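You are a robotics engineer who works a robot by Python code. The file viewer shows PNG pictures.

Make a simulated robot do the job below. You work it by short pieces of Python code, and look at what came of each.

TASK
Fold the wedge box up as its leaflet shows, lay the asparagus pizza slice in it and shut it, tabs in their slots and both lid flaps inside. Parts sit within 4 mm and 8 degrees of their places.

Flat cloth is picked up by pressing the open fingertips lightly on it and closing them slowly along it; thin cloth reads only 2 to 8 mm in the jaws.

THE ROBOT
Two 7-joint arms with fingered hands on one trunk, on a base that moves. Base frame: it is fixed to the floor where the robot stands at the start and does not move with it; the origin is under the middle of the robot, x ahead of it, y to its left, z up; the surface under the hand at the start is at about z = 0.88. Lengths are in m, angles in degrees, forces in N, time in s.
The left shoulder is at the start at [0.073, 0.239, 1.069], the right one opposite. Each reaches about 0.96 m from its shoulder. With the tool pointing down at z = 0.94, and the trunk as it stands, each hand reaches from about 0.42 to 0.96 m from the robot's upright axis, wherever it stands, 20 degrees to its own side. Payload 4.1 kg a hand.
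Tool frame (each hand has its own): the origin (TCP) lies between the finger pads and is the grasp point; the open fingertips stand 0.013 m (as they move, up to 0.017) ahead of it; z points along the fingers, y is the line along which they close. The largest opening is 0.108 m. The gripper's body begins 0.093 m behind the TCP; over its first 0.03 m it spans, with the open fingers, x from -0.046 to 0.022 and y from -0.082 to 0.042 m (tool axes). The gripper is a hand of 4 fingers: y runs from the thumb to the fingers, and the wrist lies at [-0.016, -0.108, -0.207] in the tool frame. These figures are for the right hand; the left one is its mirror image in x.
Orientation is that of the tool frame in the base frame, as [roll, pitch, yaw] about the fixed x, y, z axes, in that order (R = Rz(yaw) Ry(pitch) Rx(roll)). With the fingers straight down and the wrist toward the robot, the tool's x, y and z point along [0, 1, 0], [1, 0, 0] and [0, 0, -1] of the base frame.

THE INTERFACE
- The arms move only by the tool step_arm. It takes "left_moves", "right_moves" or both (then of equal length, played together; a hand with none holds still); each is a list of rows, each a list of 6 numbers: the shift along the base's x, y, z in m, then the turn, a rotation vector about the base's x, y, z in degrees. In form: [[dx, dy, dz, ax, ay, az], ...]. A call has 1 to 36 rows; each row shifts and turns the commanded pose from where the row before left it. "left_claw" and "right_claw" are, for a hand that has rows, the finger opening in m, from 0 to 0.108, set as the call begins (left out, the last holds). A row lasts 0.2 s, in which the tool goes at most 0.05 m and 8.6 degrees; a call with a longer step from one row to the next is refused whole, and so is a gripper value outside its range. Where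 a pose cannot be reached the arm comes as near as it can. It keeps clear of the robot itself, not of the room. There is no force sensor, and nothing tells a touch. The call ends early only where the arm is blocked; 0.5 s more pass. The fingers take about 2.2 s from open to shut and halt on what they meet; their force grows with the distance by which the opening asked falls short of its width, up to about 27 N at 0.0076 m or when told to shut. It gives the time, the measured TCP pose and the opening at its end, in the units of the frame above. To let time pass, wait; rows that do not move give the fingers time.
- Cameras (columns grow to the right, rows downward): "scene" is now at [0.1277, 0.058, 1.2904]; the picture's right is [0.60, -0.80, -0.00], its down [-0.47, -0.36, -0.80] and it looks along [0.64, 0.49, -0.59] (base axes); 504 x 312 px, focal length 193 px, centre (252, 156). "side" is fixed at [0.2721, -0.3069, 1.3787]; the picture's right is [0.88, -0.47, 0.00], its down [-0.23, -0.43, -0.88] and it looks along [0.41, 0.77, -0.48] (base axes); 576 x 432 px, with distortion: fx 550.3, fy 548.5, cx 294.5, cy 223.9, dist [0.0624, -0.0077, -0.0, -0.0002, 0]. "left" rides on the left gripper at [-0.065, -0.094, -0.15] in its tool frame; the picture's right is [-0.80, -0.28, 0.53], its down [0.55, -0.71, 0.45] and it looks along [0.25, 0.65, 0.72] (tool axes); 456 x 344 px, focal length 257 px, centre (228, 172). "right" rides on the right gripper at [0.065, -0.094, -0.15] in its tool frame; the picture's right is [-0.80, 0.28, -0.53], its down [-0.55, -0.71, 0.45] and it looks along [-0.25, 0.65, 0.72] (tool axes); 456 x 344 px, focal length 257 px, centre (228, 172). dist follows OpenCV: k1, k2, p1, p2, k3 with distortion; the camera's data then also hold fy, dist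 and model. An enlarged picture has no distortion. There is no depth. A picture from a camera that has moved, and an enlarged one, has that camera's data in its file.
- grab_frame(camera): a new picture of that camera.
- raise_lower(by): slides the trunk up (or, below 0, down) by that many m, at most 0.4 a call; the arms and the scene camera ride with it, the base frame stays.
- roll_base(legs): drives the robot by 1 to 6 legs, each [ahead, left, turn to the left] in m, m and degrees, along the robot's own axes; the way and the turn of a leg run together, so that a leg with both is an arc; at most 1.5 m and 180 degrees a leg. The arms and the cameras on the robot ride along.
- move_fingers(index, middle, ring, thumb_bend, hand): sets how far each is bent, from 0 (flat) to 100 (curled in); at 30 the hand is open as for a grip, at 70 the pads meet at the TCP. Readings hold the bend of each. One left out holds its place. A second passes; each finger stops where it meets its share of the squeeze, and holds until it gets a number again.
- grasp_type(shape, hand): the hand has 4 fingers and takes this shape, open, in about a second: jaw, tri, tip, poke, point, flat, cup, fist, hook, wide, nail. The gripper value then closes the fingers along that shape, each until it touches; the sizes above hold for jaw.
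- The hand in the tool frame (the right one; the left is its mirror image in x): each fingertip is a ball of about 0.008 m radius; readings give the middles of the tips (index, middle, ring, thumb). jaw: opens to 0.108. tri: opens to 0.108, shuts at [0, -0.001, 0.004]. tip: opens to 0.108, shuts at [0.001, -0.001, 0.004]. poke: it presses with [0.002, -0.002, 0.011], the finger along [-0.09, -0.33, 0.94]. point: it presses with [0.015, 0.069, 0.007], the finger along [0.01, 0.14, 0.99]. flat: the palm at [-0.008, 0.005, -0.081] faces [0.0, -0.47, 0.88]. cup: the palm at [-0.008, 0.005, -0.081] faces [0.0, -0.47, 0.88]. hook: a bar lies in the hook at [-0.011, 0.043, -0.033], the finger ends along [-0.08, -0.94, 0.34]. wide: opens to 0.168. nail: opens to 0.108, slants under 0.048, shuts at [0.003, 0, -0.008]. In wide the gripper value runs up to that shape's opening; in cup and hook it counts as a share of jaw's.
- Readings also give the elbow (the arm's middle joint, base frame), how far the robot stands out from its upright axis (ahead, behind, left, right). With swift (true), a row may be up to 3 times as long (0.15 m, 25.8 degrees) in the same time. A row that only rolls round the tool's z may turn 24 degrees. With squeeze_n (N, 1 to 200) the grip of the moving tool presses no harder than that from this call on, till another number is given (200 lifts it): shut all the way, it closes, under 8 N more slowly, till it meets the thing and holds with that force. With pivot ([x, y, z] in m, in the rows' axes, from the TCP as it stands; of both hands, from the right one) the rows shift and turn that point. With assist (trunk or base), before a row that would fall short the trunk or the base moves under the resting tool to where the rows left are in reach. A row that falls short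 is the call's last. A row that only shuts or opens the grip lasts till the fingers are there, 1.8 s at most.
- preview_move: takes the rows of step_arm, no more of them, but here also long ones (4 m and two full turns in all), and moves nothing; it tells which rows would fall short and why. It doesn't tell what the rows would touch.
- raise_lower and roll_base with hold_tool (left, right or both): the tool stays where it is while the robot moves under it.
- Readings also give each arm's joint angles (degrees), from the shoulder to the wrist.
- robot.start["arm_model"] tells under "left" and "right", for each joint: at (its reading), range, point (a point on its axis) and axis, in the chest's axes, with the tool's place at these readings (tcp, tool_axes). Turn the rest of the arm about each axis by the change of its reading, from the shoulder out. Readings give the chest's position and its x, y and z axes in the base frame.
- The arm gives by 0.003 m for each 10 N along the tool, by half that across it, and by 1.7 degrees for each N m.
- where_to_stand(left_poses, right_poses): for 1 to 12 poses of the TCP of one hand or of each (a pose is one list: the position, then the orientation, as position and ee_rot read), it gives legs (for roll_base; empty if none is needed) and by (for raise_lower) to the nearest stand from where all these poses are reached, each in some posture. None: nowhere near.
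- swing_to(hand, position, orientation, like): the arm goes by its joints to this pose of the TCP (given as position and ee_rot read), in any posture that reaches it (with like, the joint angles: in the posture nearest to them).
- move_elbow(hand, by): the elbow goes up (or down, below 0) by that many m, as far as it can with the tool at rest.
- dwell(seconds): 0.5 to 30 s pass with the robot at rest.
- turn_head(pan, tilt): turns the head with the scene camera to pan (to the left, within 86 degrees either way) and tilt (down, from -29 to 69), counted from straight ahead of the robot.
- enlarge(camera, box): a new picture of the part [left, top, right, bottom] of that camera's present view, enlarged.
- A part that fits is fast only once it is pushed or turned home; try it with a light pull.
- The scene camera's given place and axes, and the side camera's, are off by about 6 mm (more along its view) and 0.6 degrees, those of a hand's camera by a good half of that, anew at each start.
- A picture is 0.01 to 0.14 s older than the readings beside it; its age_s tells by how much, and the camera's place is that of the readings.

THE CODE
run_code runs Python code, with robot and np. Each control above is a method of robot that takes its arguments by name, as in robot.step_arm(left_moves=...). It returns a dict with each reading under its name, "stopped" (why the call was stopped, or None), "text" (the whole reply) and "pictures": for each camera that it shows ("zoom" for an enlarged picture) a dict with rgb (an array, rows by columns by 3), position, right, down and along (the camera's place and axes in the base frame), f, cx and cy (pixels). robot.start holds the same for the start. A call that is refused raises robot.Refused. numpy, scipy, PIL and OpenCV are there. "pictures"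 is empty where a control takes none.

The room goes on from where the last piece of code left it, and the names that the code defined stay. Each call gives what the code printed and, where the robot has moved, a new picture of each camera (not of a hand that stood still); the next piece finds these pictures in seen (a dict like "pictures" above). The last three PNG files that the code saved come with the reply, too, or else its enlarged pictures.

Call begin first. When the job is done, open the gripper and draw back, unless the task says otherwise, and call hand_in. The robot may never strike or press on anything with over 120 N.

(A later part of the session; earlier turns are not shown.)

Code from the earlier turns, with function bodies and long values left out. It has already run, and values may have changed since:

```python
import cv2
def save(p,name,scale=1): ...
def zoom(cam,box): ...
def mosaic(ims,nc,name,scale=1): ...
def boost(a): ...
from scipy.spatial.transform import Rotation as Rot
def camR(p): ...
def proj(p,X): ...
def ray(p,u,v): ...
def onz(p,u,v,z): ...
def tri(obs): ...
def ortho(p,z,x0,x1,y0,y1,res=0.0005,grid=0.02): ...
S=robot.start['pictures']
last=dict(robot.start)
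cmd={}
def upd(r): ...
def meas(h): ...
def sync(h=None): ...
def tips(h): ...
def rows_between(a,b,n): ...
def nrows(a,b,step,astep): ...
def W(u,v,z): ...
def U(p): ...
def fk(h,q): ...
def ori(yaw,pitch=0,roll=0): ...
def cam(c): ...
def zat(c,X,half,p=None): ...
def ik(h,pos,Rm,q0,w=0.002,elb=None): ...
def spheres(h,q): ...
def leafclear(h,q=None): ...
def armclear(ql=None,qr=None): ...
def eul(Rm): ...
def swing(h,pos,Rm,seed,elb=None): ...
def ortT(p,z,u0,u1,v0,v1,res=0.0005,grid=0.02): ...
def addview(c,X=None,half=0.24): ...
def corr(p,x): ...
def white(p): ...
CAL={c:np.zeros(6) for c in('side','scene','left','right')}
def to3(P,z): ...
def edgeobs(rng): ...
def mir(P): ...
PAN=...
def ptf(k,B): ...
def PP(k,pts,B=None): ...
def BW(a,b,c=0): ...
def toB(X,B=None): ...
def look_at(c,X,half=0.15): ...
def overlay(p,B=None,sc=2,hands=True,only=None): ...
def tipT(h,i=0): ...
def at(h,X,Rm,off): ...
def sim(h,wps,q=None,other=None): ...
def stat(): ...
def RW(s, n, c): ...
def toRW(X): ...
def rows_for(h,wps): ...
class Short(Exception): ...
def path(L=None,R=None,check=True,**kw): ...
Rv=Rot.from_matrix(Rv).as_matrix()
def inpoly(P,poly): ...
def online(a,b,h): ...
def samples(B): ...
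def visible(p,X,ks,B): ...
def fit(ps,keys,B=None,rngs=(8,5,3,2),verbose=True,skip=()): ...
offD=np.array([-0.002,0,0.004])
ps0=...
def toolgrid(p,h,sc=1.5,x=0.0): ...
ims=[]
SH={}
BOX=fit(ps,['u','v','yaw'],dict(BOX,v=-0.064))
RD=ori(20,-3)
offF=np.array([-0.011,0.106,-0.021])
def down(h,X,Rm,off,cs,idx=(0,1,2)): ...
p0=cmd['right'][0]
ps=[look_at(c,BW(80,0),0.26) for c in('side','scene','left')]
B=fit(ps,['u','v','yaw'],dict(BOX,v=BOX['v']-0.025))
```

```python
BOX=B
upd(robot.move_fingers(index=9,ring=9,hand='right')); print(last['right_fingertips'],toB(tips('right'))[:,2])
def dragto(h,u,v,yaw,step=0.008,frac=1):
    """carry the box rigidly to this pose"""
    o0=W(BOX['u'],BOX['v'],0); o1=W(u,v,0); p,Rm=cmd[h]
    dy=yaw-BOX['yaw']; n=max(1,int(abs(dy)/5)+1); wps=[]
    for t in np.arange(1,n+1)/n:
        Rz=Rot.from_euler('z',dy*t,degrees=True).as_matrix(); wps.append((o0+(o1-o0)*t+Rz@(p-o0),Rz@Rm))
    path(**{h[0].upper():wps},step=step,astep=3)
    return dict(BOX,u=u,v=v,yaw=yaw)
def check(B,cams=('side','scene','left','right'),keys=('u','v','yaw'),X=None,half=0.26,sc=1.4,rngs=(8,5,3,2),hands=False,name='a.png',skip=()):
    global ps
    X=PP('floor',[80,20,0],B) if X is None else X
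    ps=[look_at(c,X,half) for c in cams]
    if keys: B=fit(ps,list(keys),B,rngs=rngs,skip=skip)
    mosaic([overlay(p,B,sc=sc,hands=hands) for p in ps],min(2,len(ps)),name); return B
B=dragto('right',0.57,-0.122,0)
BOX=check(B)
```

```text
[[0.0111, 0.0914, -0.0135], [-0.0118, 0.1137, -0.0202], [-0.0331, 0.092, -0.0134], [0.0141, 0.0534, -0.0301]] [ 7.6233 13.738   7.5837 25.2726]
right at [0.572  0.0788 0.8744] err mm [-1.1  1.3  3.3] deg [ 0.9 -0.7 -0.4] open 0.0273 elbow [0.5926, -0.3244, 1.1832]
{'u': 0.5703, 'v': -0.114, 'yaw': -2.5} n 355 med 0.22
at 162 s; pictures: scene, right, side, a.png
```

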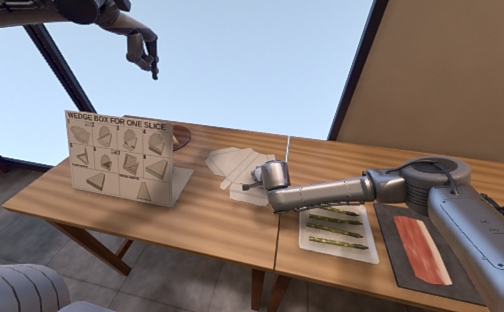

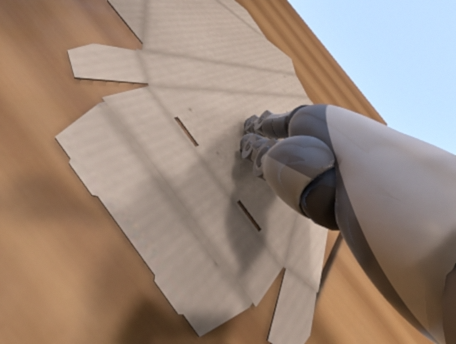

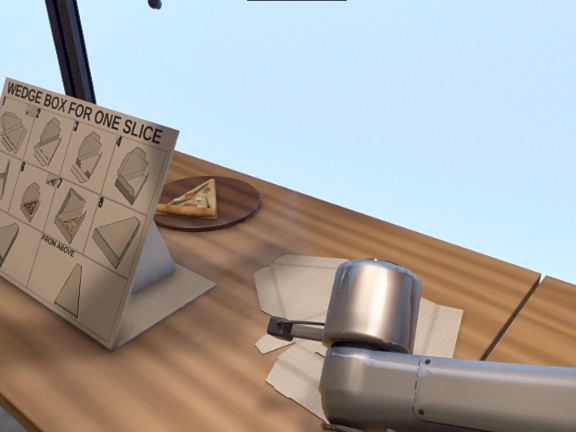

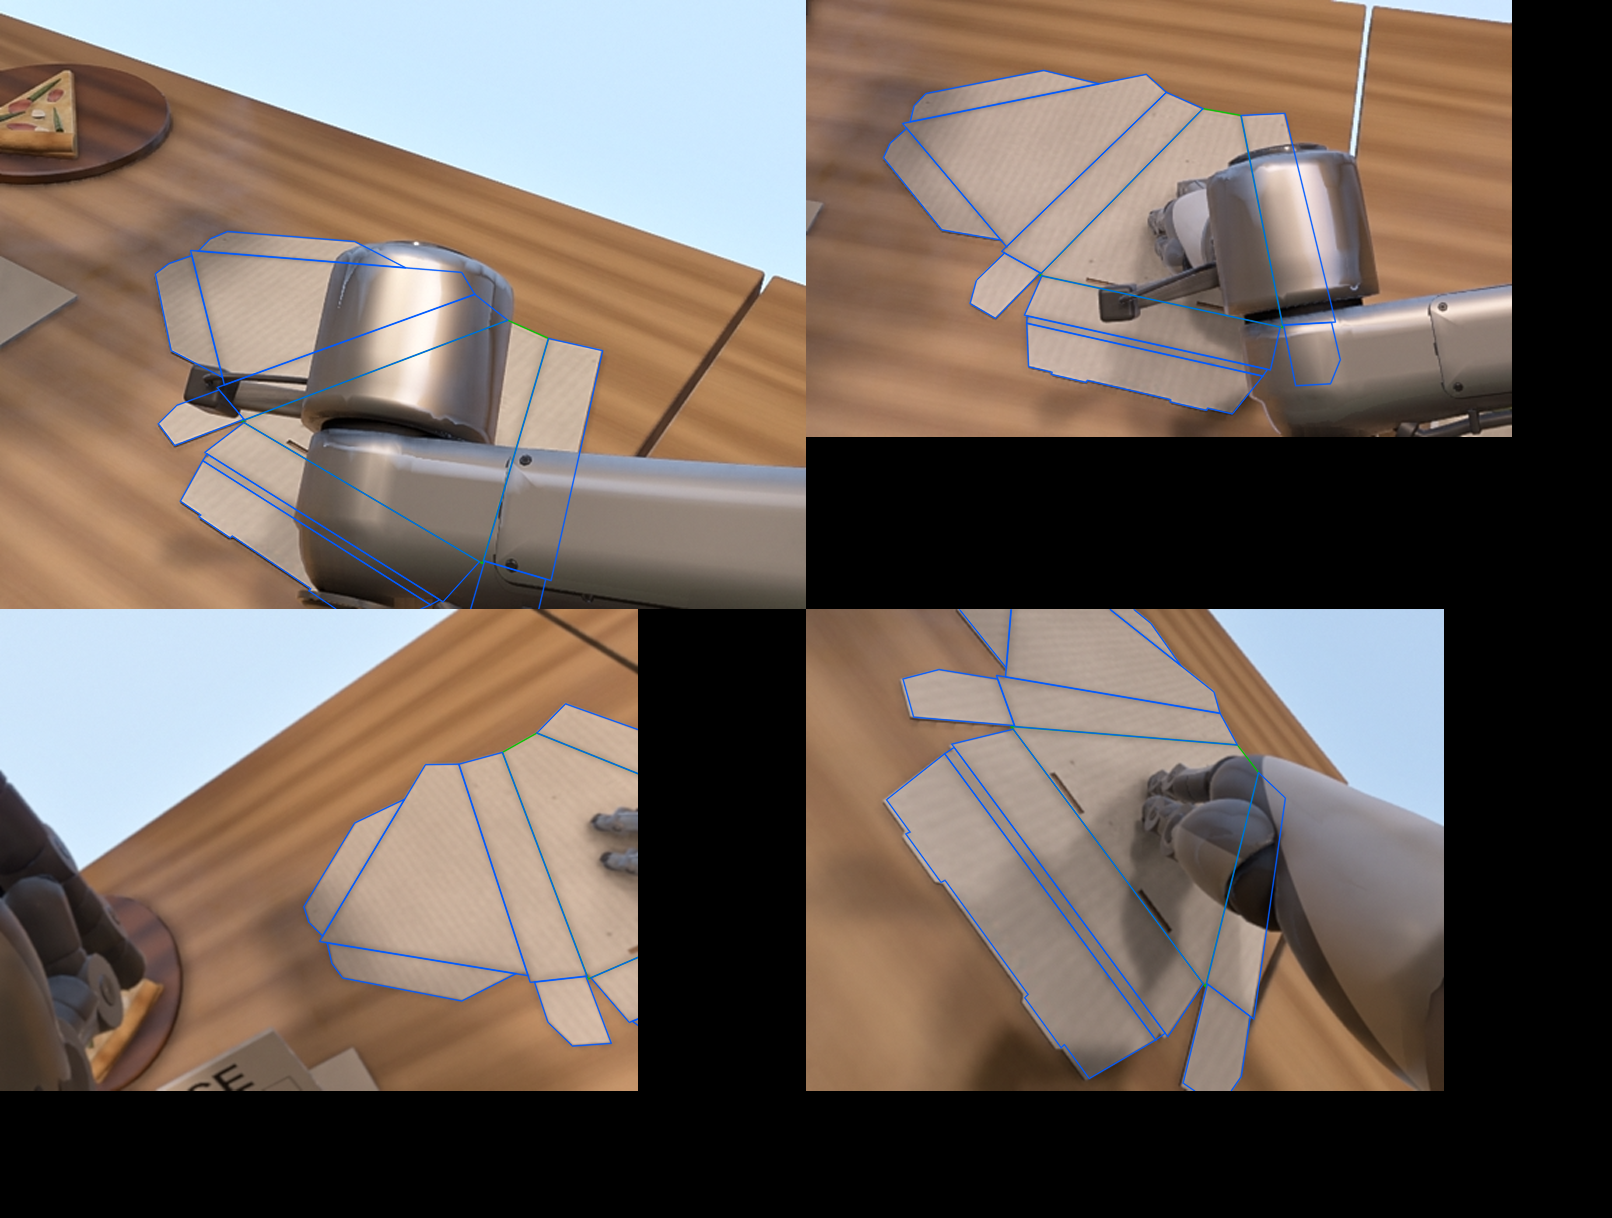

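```python
B=dragto('right',0.545,-0.121,0)
BOX=B
B=dragto('right',0.47,-0.121,0)
print(last['right_fingertips'],last['right_joint angles'])
BOX=check(B,cams=('scene','left','right'),rngs=(12,8,5,3,2))
upd(robot.turn_head(pan=86,tilt=45)); a=cam('scene'); upd(robot.turn_head(pan=-86,tilt=45)); b=cam('scene'); upd(robot.turn_head(pan=10,tilt=50))
mosaic([a,b],2,'b.png')
```

```text
right at [0.5537 0.0617 0.8766] err mm [-0.4  0.3  5.5] deg [ 0.7 -1.  -0.6] open 0.0299 elbow [0.5941, -0.3353, 1.184]
right at [0.4846 0.0323 0.8752] err mm [-0.4 -0.   4.1] deg [ 0.5 -0.7 -0.5] open 0.0321 elbow [0.5894, -0.3445, 1.1673]
[[0.0169, 0.0997, -0.0224], [-0.0124, 0.1128, -0.0203], [-0.0249, 0.0962, -0.0161], [0.0141, 0.0534, -0.0301]] [70.0, 27.1, -99.1, 118.0, 24.1, -73.7, 97.1]
{'u': 0.4841, 'v': -0.1264, 'yaw': 0.8} n 123 med 0.47
at 173 s; pictures: scene, right, side, a.png, b.png
```

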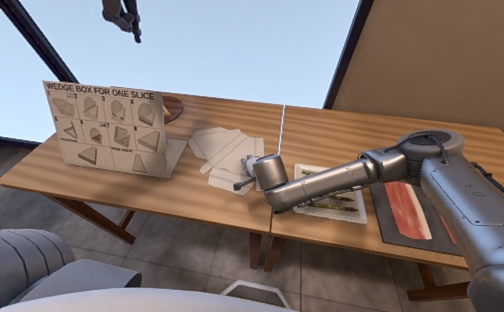

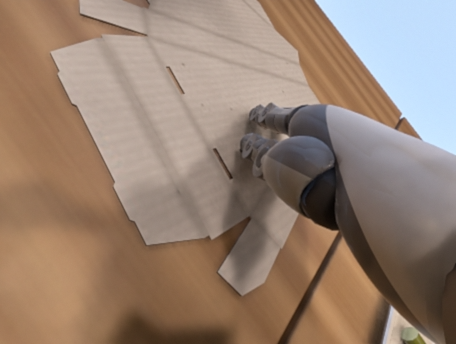

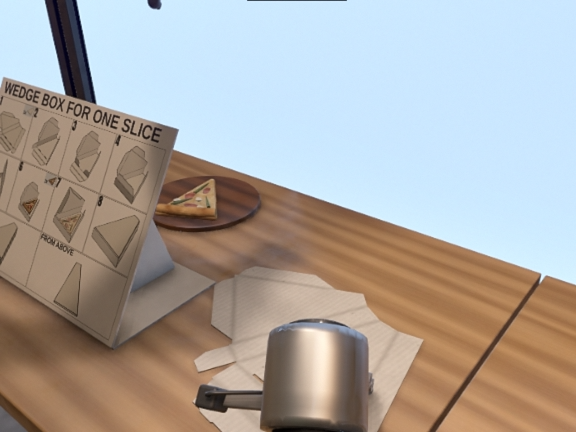

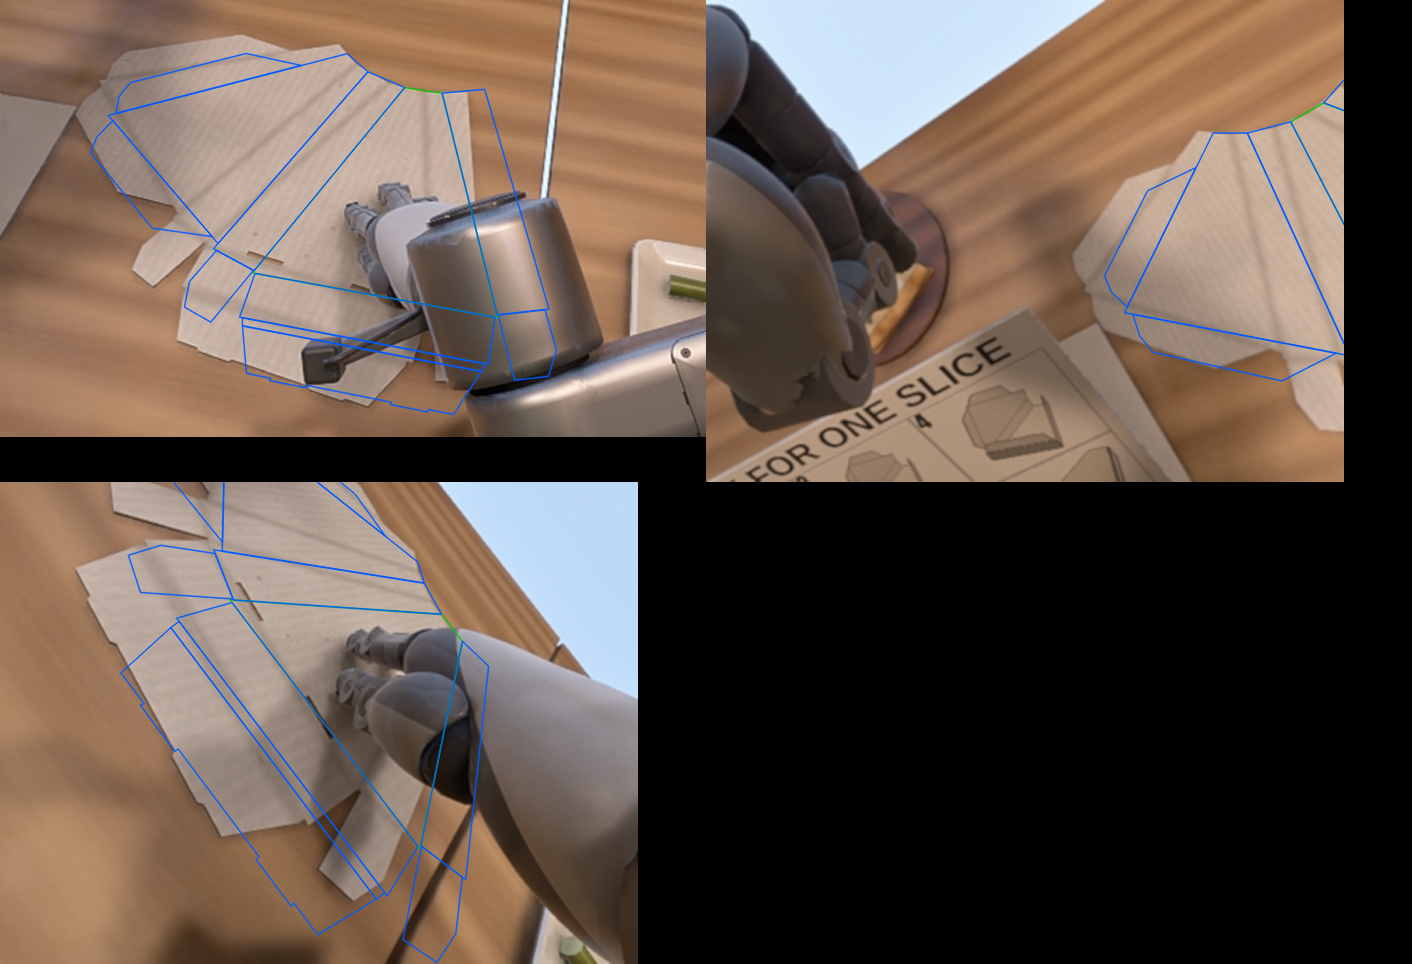

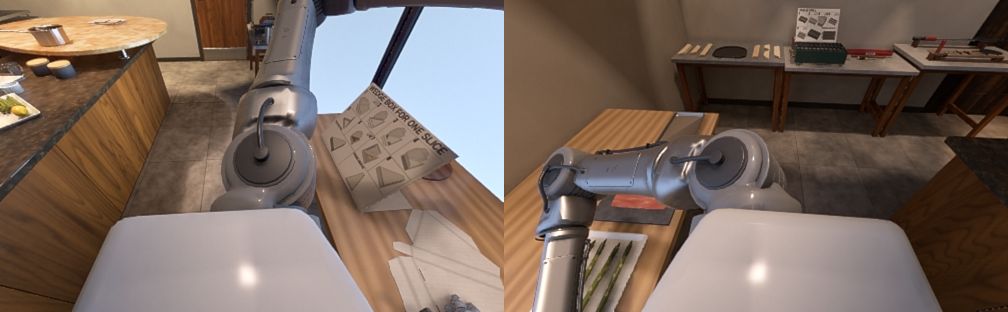

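```python
for u,v in [(166,113),(122,218),(153,41),(0,196)]: print('counter',U(onz(a,u,v,0.0)).round(2),U(onz(a,u,v,0.9)).round(2))
for u,v in [(442,138),(504,139),(455,152),(504,185)]: print('counter r',U(onz(b,u,v,0.9)).round(2))
BOX=check(dict(BOX,u=0.487,v=-0.085,yaw=-7),rngs=(12,8,5,3,2))
save(ortT(look_at('scene',W(0.5,-0.05,0.88),0.4),0.881,0.26,0.78,-0.34,0.28,res=0.0006),'b.png')
```

```text
counter [-1.01  2.26  0.  ] [-0.38  0.79  0.9 ]
counter [-0.99  0.68  0.  ] [-0.37  0.18  0.9 ]
counter [-2.21  5.87  0.  ] [-0.85  2.21  0.9 ]
counter [-2.18  0.98  0.  ] [-0.84  0.29  0.9 ]
counter r [-0.82 -1.08  0.9 ]
counter r [-1.11 -1.1   0.9 ]
counter r [-0.82 -0.99  0.9 ]
counter r [-0.88 -0.81  0.9 ]
{'u': 0.4842, 'v': -0.0762, 'yaw': -8.8} n 358 med 0.29
at 173 s; pictures: a.png, b.png
```

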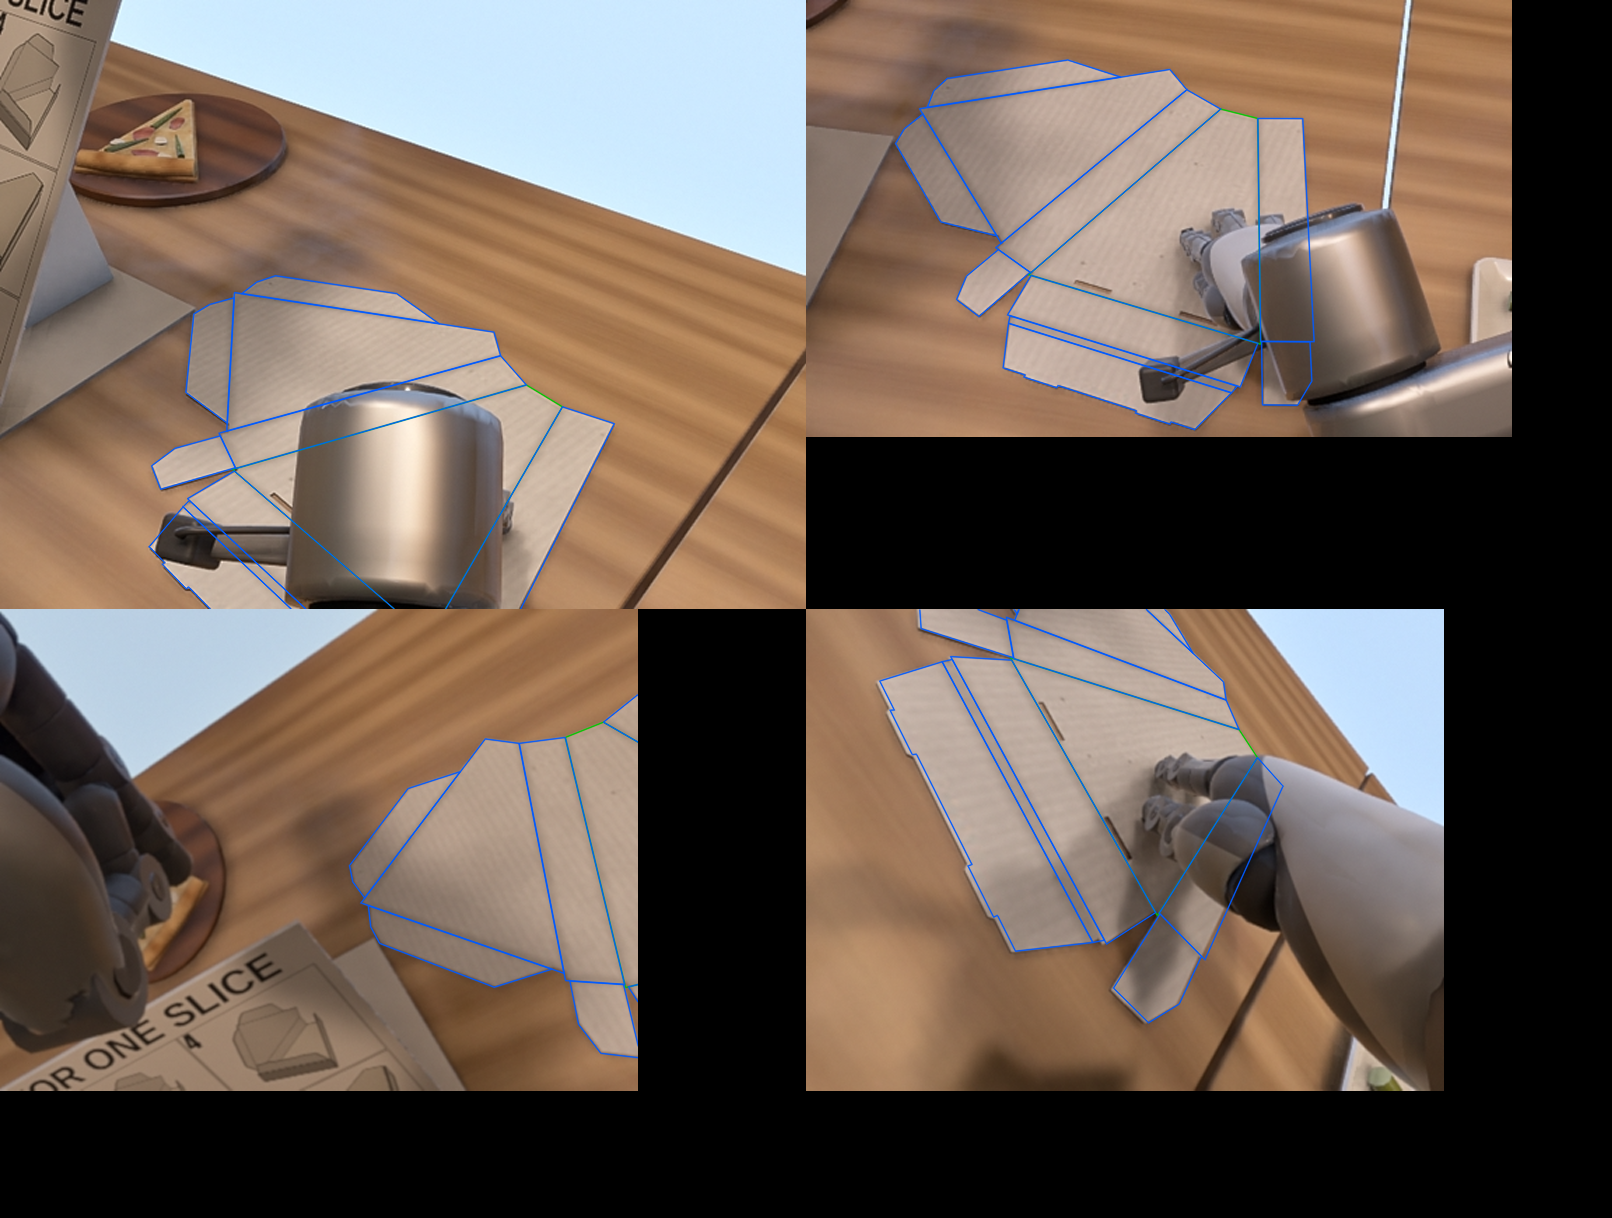

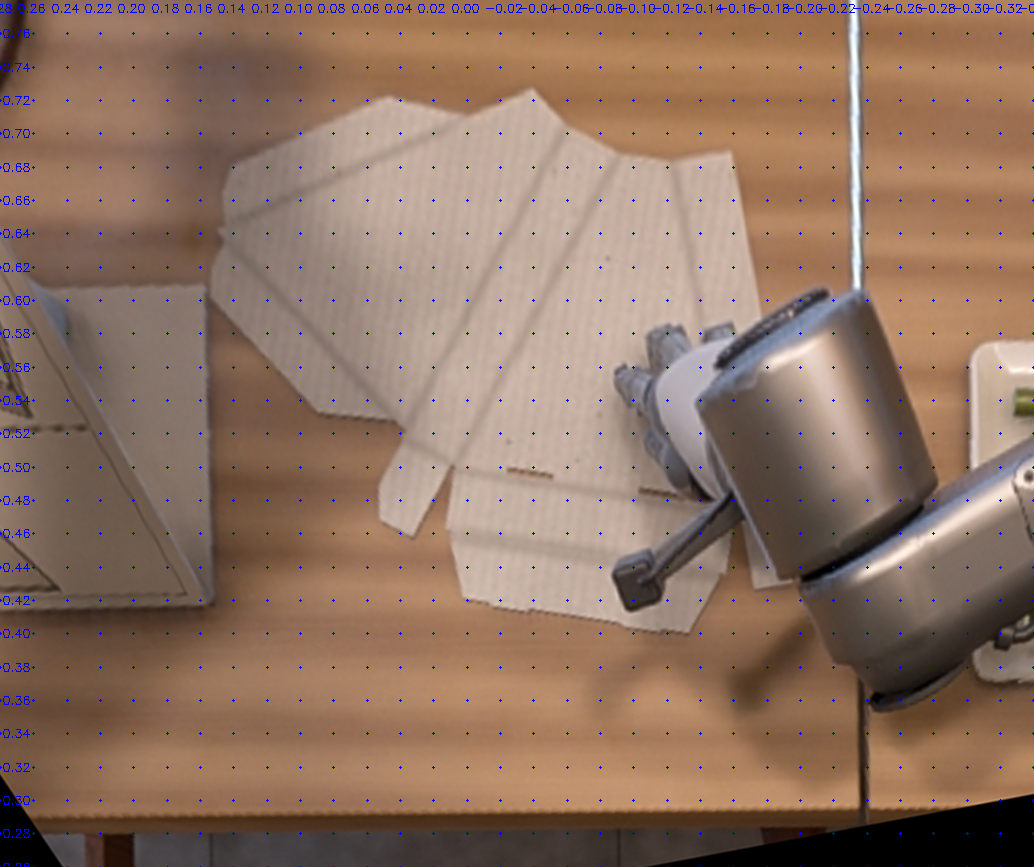

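```python
path(R=[(cmd['right'][0]+[0,0,0.03],cmd['right'][1])],quiet=True)
upd(robot.move_fingers(index=5,middle=5,ring=5,hand='right')); upd(robot.dwell(seconds=0.5)); print(last['right_fingertips'])
offF=np.array(last['right_fingertips'])[:3].mean(0)
RD=ori(25,-3)
path(R=[at('right',BW(90,10,30),RD,offF)],quiet=True)
down('right',BW(90,10,0),RD,offF,[14,10,7])
def fitq(B,keys=('u','v','yaw'),cams=('scene','right','side'),rngs=(12,8,5,3,2)):
    X=PP('floor',[60,20,0],B); return fit([look_at(c,X,0.26) for c in cams],list(keys),B,rngs=rngs)
for d in [(0,-0.02),(0,-0.02),(-0.02,0)]:
    b0=toB(tips('right'))[:3,:2]
    path(R=[(cmd['right'][0]+W(*d,0),RD)],step=0.005,quiet=True)
    BOX=fitq(dict(BOX,u=BOX['u']+d[0]*.8,v=BOX['v']+d[1]*.8)); print(d,'slip',(toB(tips('right'))[:3,:2]-b0).round(1).tolist(),((meas('right')[0]-cmd['right'][0])*1000).round(1))
BOX=check(BOX,cams=('scene','right'))
```

```text
[[0.0115, 0.0985, -0.0201], [-0.0108, 0.1072, -0.0143], [-0.0336, 0.0982, -0.0197], [0.0141, 0.0534, -0.0301]]
14 [17.8, 11.6, 17.5] [-2.1 -1.3  1.8]
10 [12.9, 6.7, 12.6] [-1.5  0.   0.9]
7 [11.8, 6.1, 11.4] [-2.5  0.4  1.9]
{'u': 0.4813, 'v': -0.0753, 'yaw': -10.2} n 294 med 0.2
(0, -0.02) slip [[7.0, -18.2], [7.3, -18.5], [7.9, -17.6]] [-1.5  0.8  2.2]
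{'u': 0.4779, 'v': -0.0811, 'yaw': -10.7} n 259 med 0.56
(0, -0.02) slip [[5.9, -13.9], [6.8, -13.2], [6.2, -13.7]] [-1.2 -0.4  2. ]
{'u': 0.4603, 'v': -0.0753, 'yaw': -11.5} n 295 med 0.3
(-0.02, 0) slip [[-1.1, -3.8], [-8.9, 1.0], [-0.6, -3.5]] [-1.5  1.   3.2]
{'u': 0.4602, 'v': -0.0753, 'yaw': -11.6} n 201 med 0.38
at 182 s; pictures: scene, right, side, a.png
```

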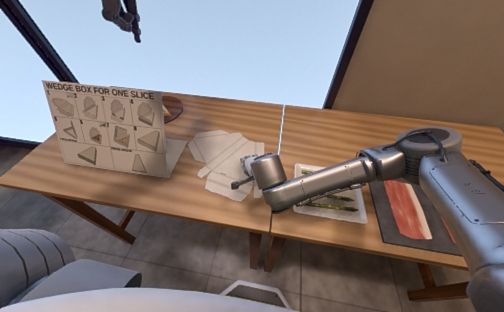

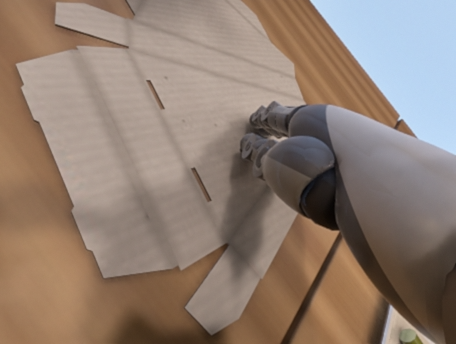

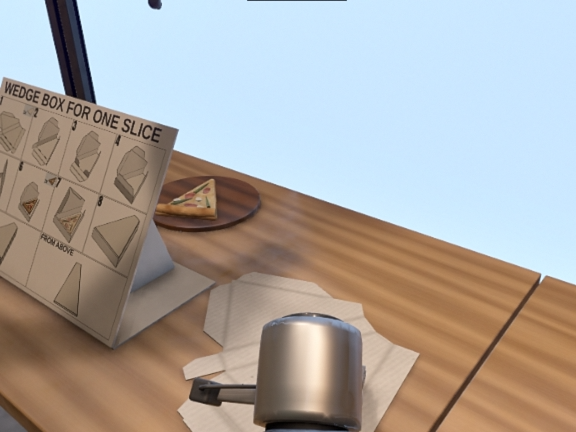

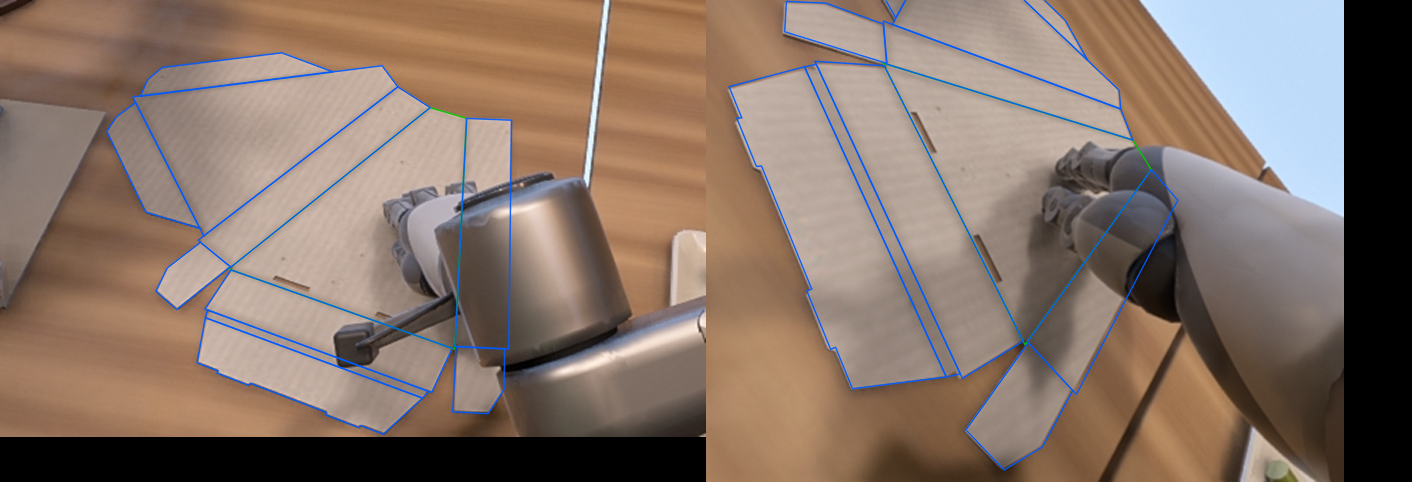

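```python
path(R=[(cmd['right'][0]+[0,0,0.03],cmd['right'][1])],quiet=True)
upd(robot.move_fingers(index=0,middle=0,ring=0,hand='right')); upd(robot.dwell(seconds=0.5)); print(last['right_fingertips'])
offM=np.array([-0.011,0.115,-0.0213])
RD=ori(35,-6)
path(R=[at('right',BW(95,25,30),RD,offM)],quiet=True); stat()
down('right',BW(95,25,0),RD,offM,[10,6,3,1])
for d in [(0,-0.02),(0,-0.02),(-0.02,0)]:
    b0=toB(tips('right'))[1,:2]; dw=np.array([*d,0]); dt=U(dw)
    path(R=[(cmd['right'][0]+dw,RD)],step=0.007,quiet=True)
    BOX=fitq(dict(BOX,u=BOX['u']+dt[0]*.7,v=BOX['v']+dt[1]*.7)); print(d,'slip',(toB(tips('right'))[1,:2]-b0).round(1).tolist(),((meas('right')[0]-cmd['right'][0])*1000).round(1),tipT('right',1))
BOX=check(BOX,cams=('scene','right'))
```

```text
[[0.0135, 0.1039, -0.0257], [-0.0115, 0.1144, -0.0217], [-0.0352, 0.1054, -0.0259], [0.0141, 0.0534, -0.0301]]
leaf L/R 0.216 0.235 arms 0.288
10 [17.7, 12.6, 18.0] [-1.5  0.6  2.2]
6 [12.8, 7.7, 13.1] [-1.7  0.3  1.1]
3 [12.6, 7.5, 12.9] [-2.1 -0.2  3.5]
1 [10.1, 7.8, 10.6] [-1.2  1.2  2.7]
{'u': 0.4633, 'v': -0.0854, 'yaw': -11.4} n 282 med 0.21
(0, -0.02) slip [-12.4, -12.5] [-1.6  0.4  2.2] [-0.0101  0.1158 -0.0217]
{'u': 0.4564, 'v': -0.0965, 'yaw': -12.7} n 296 med 0.27
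(0, -0.02) slip [0.2, -4.0] [-2.1  0.8  2.3] [-0.0097  0.1166 -0.0215]
{'u': 0.4365, 'v': -0.0837, 'yaw': -12.7} n 291 med 0.31
(-0.02, 0) slip [-2.6, -2.2] [-1.6  0.2  2.2] [-0.0028  0.1152 -0.0222]
{'u': 0.4364, 'v': -0.0837, 'yaw': -12.8} n 199 med 0.43
at 192 s; pictures: scene, right, side, a.png
```

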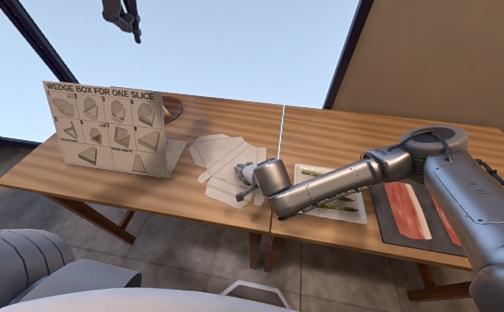

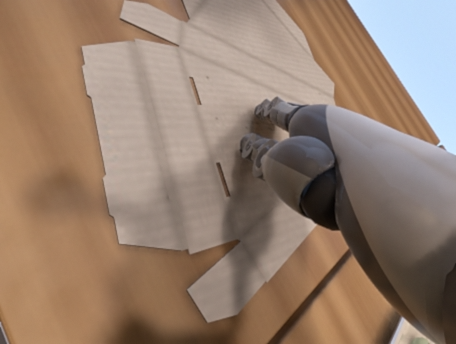

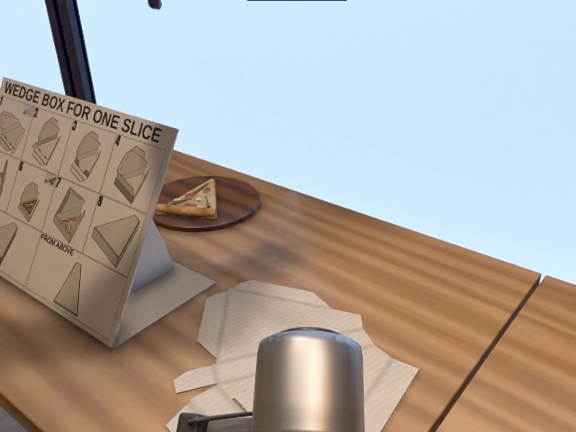

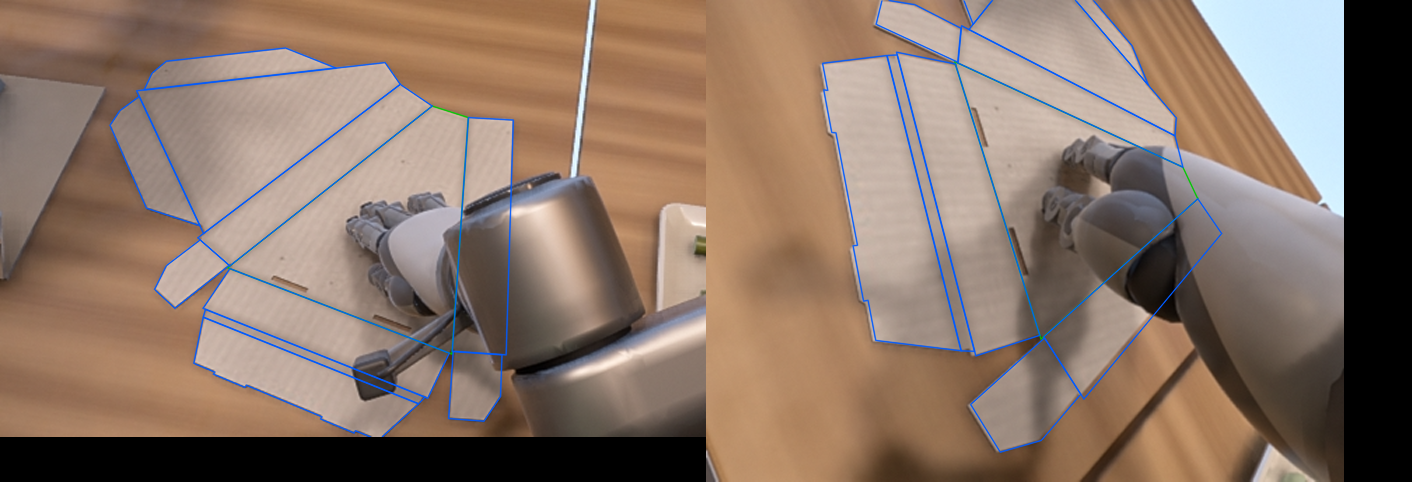

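```python
path(R=[(cmd['right'][0]+W(0.06,0,0.04),cmd['right'][1])],quiet=True)
r=upd(robot.roll_base(legs=[[-0.22,0,0]])); sync(); print(r['stopped'],U([*last['robot x, y, heading'][:2],0]),last['robot x, y, heading'])
upd(robot.turn_head(pan=12,tilt=42))
path(R=[at('right',BW(110,25,30),RD,offM)],quiet=True); stat()
BOX=fitq(BOX,cams=('scene','right'))
down('right',BW(110,25,0),RD,offM,[8,3,1])
def stair(steps,h='right',cams=('scene','right')):
    global BOX
    for d in steps:
        dw=np.array([*d,0]); dt=U(dw)
        path(**{h[0].upper():[(cmd[h][0]+dw,cmd[h][1])]},step=0.007,quiet=True)
        BOX=fitq(dict(BOX,u=BOX['u']+dt[0]*.8,v=BOX['v']+dt[1]*.8),cams=cams)
        vmax=max(U(PP(k,PAN[k][2]))[:,1].max() for k in('fe','fs')); print(d,'tip',toB(tips(h))[1].round(0),'vmax',round(vmax,3))
        if vmax>0.145: break
stair([(0,-0.025),(0,-0.025),(-0.025,0),(-0.025,0),(0,-0.02)])
BOX=check(BOX,cams=('scene','right'))
```

```text
None [-0.2542 -0.2349  0.    ] [-0.1433, -0.315, 22.9]
leaf L/R 0.295 0.249 arms 0.335
{'u': 0.448, 'v': -0.095, 'yaw': -12.5} n 209 med 0.48
8 [12.1, 6.5, 12.7] [ 1.5 -0.6 -1.2]
3 [9.8, 6.2, 10.5] [ 3.2 -0.   0.4]
1 [7.2, 9.4, 6.9] [ 3.5 -0.3 -1.2]
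{'u': 0.441, 'v': -0.1099, 'yaw': -13.1} n 198 med 0.32
(0, -0.025) tip [112.  19.   4.] vmax 0.111
{'u': 0.4324, 'v': -0.1297, 'yaw': -15.3} n 208 med 0.21
(0, -0.025) tip [112.  15.   5.] vmax 0.086
{'u': 0.413, 'v': -0.1198, 'yaw': -15.7} n 201 med 0.29
(-0.025, 0) tip [111.  15.   5.] vmax 0.094
{'u': 0.3927, 'v': -0.1087, 'yaw': -15.4} n 183 med 0.24
(-0.025, 0) tip [112.  11.   5.] vmax 0.106
{'u': 0.3857, 'v': -0.1187, 'yaw': -16.1} n 207 med 0.41
(0, -0.02) tip [110.  11.   6.] vmax 0.095
{'u': 0.3856, 'v': -0.1187, 'yaw': -16.0} n 206 med 0.47
at 207 s; pictures: scene, right, left, side, a.png
```

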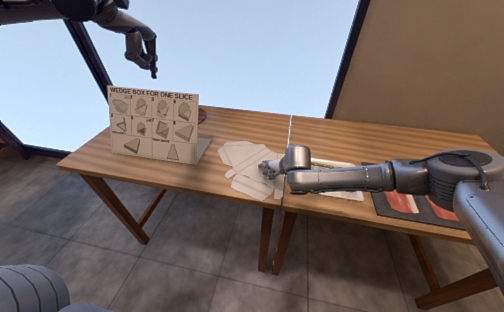

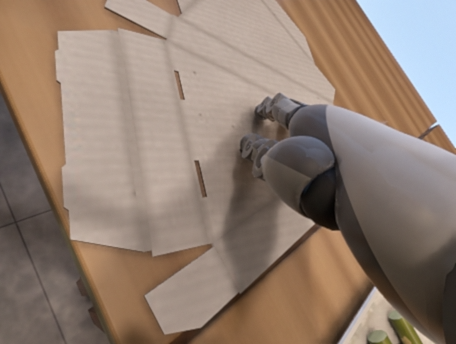

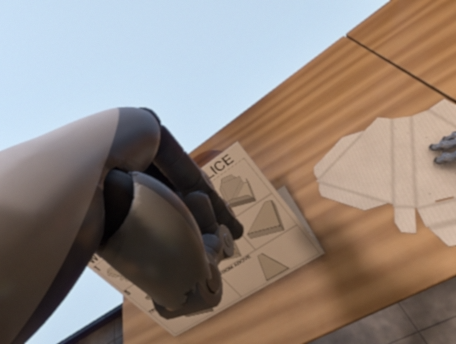

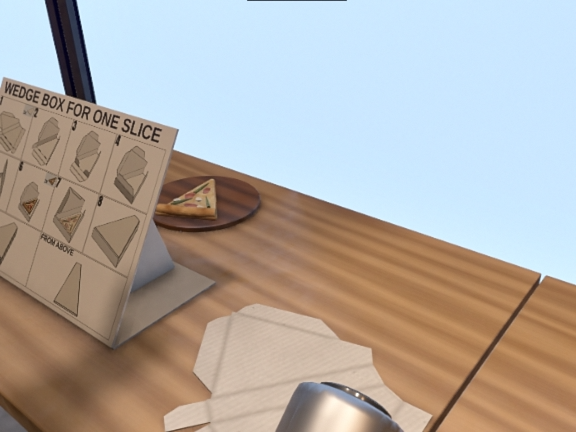

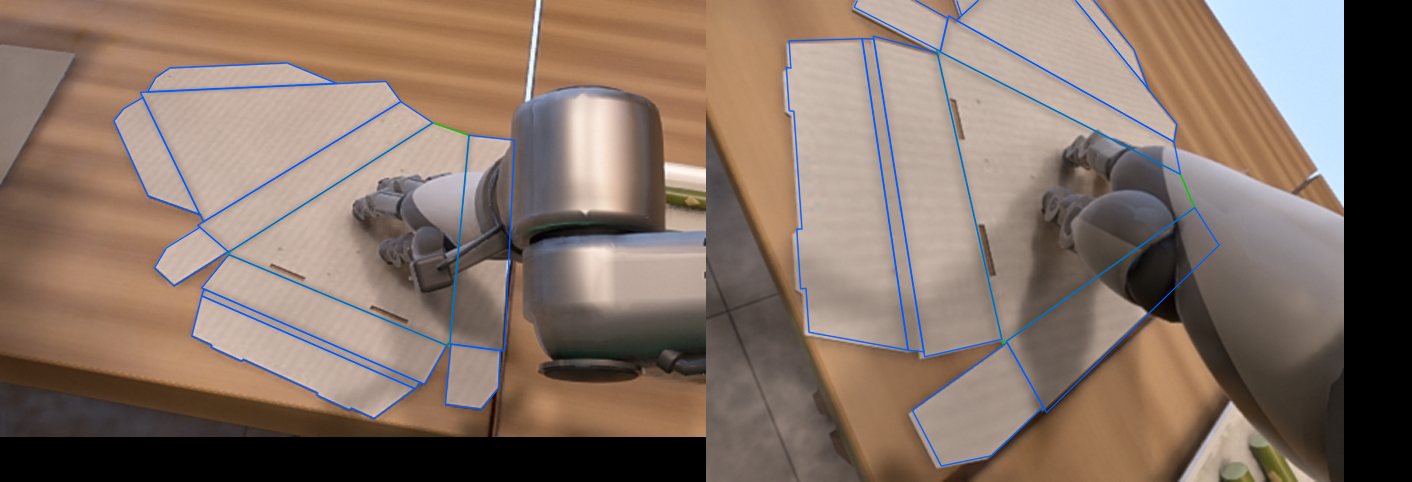

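```python
stair([(-0.025,0),(-0.025,0),(-0.025,0),(0,-0.02),(-0.025,0),(-0.02,0)])
BOX=check(BOX,cams=('scene','right'))
save(ortT(look_at('right',BW(30,0),0.3),0.8815,0.16,0.50,-0.32,0.14,res=0.0005),'b.png')
```

```text
{'u': 0.3589, 'v': -0.1052, 'yaw': -16.2} n 212 med 0.29
(-0.025, 0) tip [112.   7.   6.] vmax 0.108
{'u': 0.3473, 'v': -0.0953, 'yaw': -16.2} n 200 med 0.2
(-0.025, 0) tip [99.  7.  7.] vmax 0.118
{'u': 0.3285, 'v': -0.0832, 'yaw': -16.7} n 188 med 0.29
(-0.025, 0) tip [100.   5.   8.] vmax 0.129
{'u': 0.3178, 'v': -0.0989, 'yaw': -18.2} n 203 med 0.21
(0, -0.02) tip [101.   2.   6.] vmax 0.109
{'u': 0.2986, 'v': -0.0904, 'yaw': -18.4} n 200 med 0.18
(-0.025, 0) tip [96.  1.  7.] vmax 0.117
{'u': 0.2791, 'v': -0.0771, 'yaw': -18.7} n 196 med 0.27
(-0.02, 0) tip [94.  1.  6.] vmax 0.129
{'u': 0.279, 'v': -0.0771, 'yaw': -18.7} n 196 med 0.27
at 215 s; pictures: scene, right, side, a.png, b.png
```

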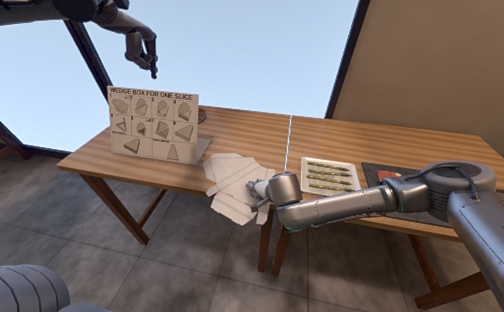

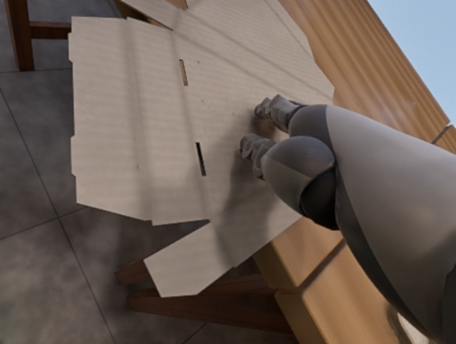

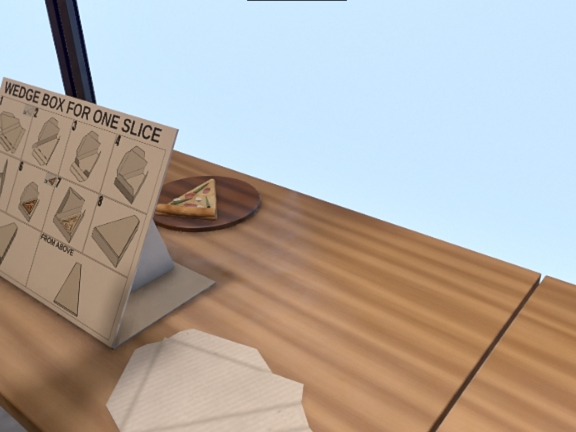

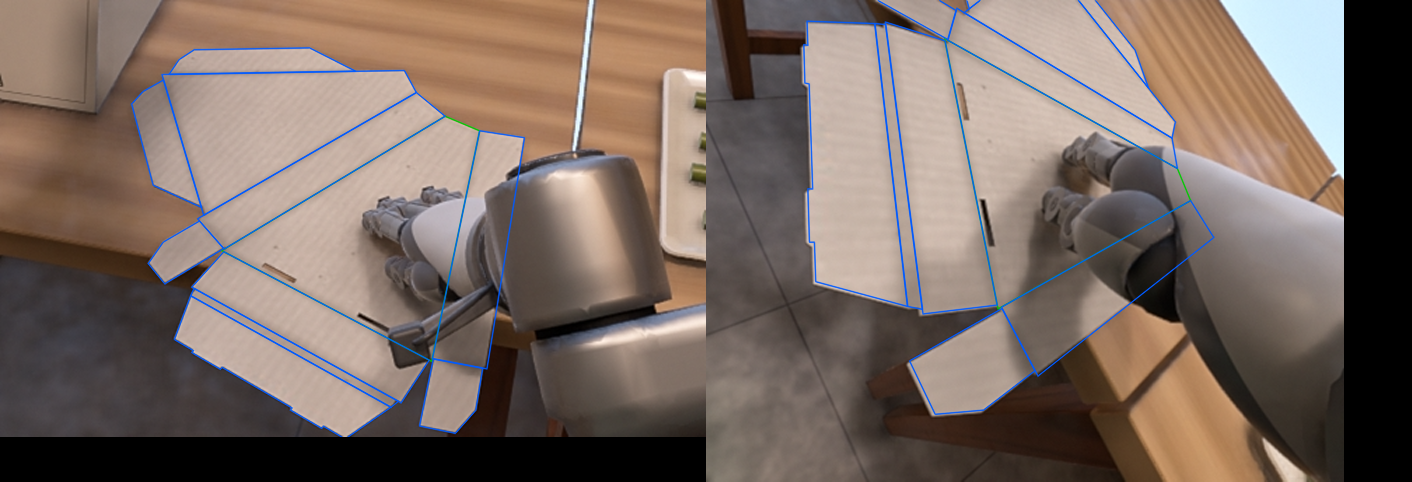

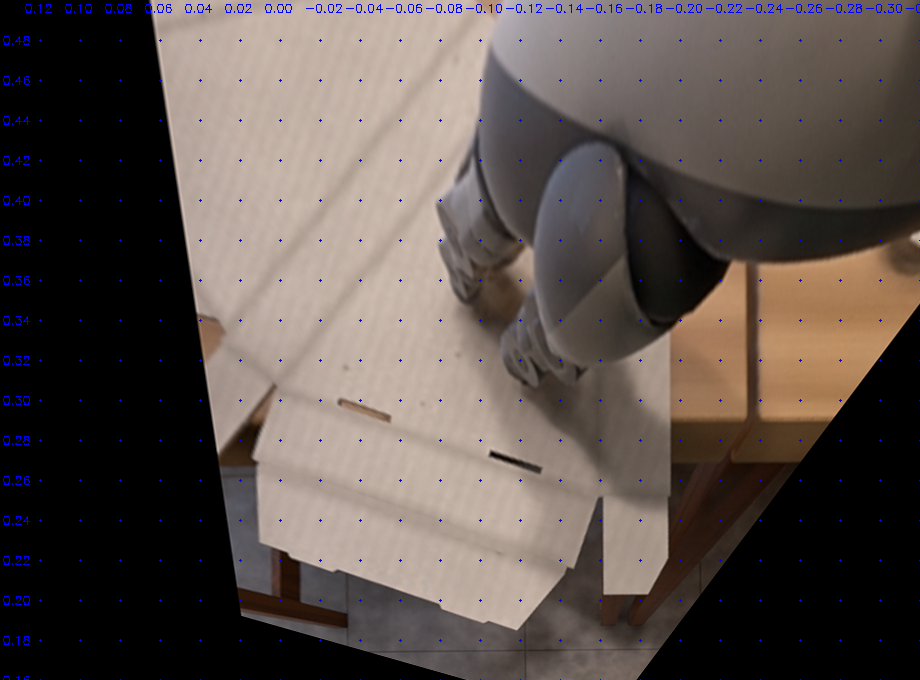

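```python
path(R=[(cmd['right'][0]+[0,0,0.06],cmd['right'][1])],quiet=True)
path(R=[(W(0.28,-0.33,1.0),ori(80,15))])
upd(robot.grasp_type(shape='nail',hand='right')); path(R=[cmd['right']],rclaw=0.046,quiet=True)
upd(robot.move_fingers(index=100,middle=100,ring=100,hand='right')); upd(robot.dwell(seconds=0.7)); print(last['right_fingertips'])
BOX=fitq(BOX,cams=('scene','right','left'))
upd(robot.grasp_type(shape='point',hand='left')); upd(robot.dwell(seconds=0.7)); print(last['left_fingertips'])
offP={'left':np.array([-0.0148,0.068,0.001]),'right':np.array([0.0148,0.068,0.001])}
RL=ori(-65,0)
wp=[(W(0.36,0.0,1.2),ori(-30)),at('left',BW(115,8,120),RL,offP['left']),at('left',BW(115,8,30),RL,offP['left'])]
sim('left',wp); path(L=wp); stat()
down('left',BW(115,8,0),RL,offP['left'],[12,9,6,4],idx=(0,))
print(tipT('left'))
BOX=check(BOX,cams=('scene','right'),hands=True)
```

```text
right at [ 0.3862 -0.1971  0.9985] err mm [ 0.2 -1.4 -1.5] deg [0.2 0.  0. ] open 0.0358 elbow [0.3838, -0.6163, 1.3818]
[[0.0044, -0.017, -0.0435], [-0.0101, -0.008, -0.0617], [-0.0267, -0.01, -0.0685], [-0.0028, -0.0312, -0.0081]]
{'u': 0.2822, 'v': -0.0829, 'yaw': -18.8} n 288 med 0.3
[[-0.0143, 0.0625, 0.0033], [0.0113, -0.0079, -0.057], [0.0275, -0.0097, -0.0673], [-0.0108, 0.0342, -0.0277]]
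sim left [ 72.  63. -92. 106.  90. -28. -11.] err 0.0 leaf 0.128 arms 0.239
left at [0.3663 0.1062 0.9115] err mm [ 0.3  0.6 -1. ] deg [0.2 0.4 0.1] open 0.0 elbow [0.0028, 0.2912, 1.2751]
leaf L/R 0.132 0.501 arms 0.248
12 [9.2] [ 0.6  0.2 -0.1]
9 [7.1] [1.5 1.1 0.7]
6 [8.1] [2.5 0.8 0.5]
4 [7.3] [1.5 0.7 1.3]
[-0.0151  0.0681 -0.0009]
{'u': 0.2818, 'v': -0.0832, 'yaw': -18.6} n 183 med 0.39
at 232 s; pictures: scene, right, left, side, a.png
```

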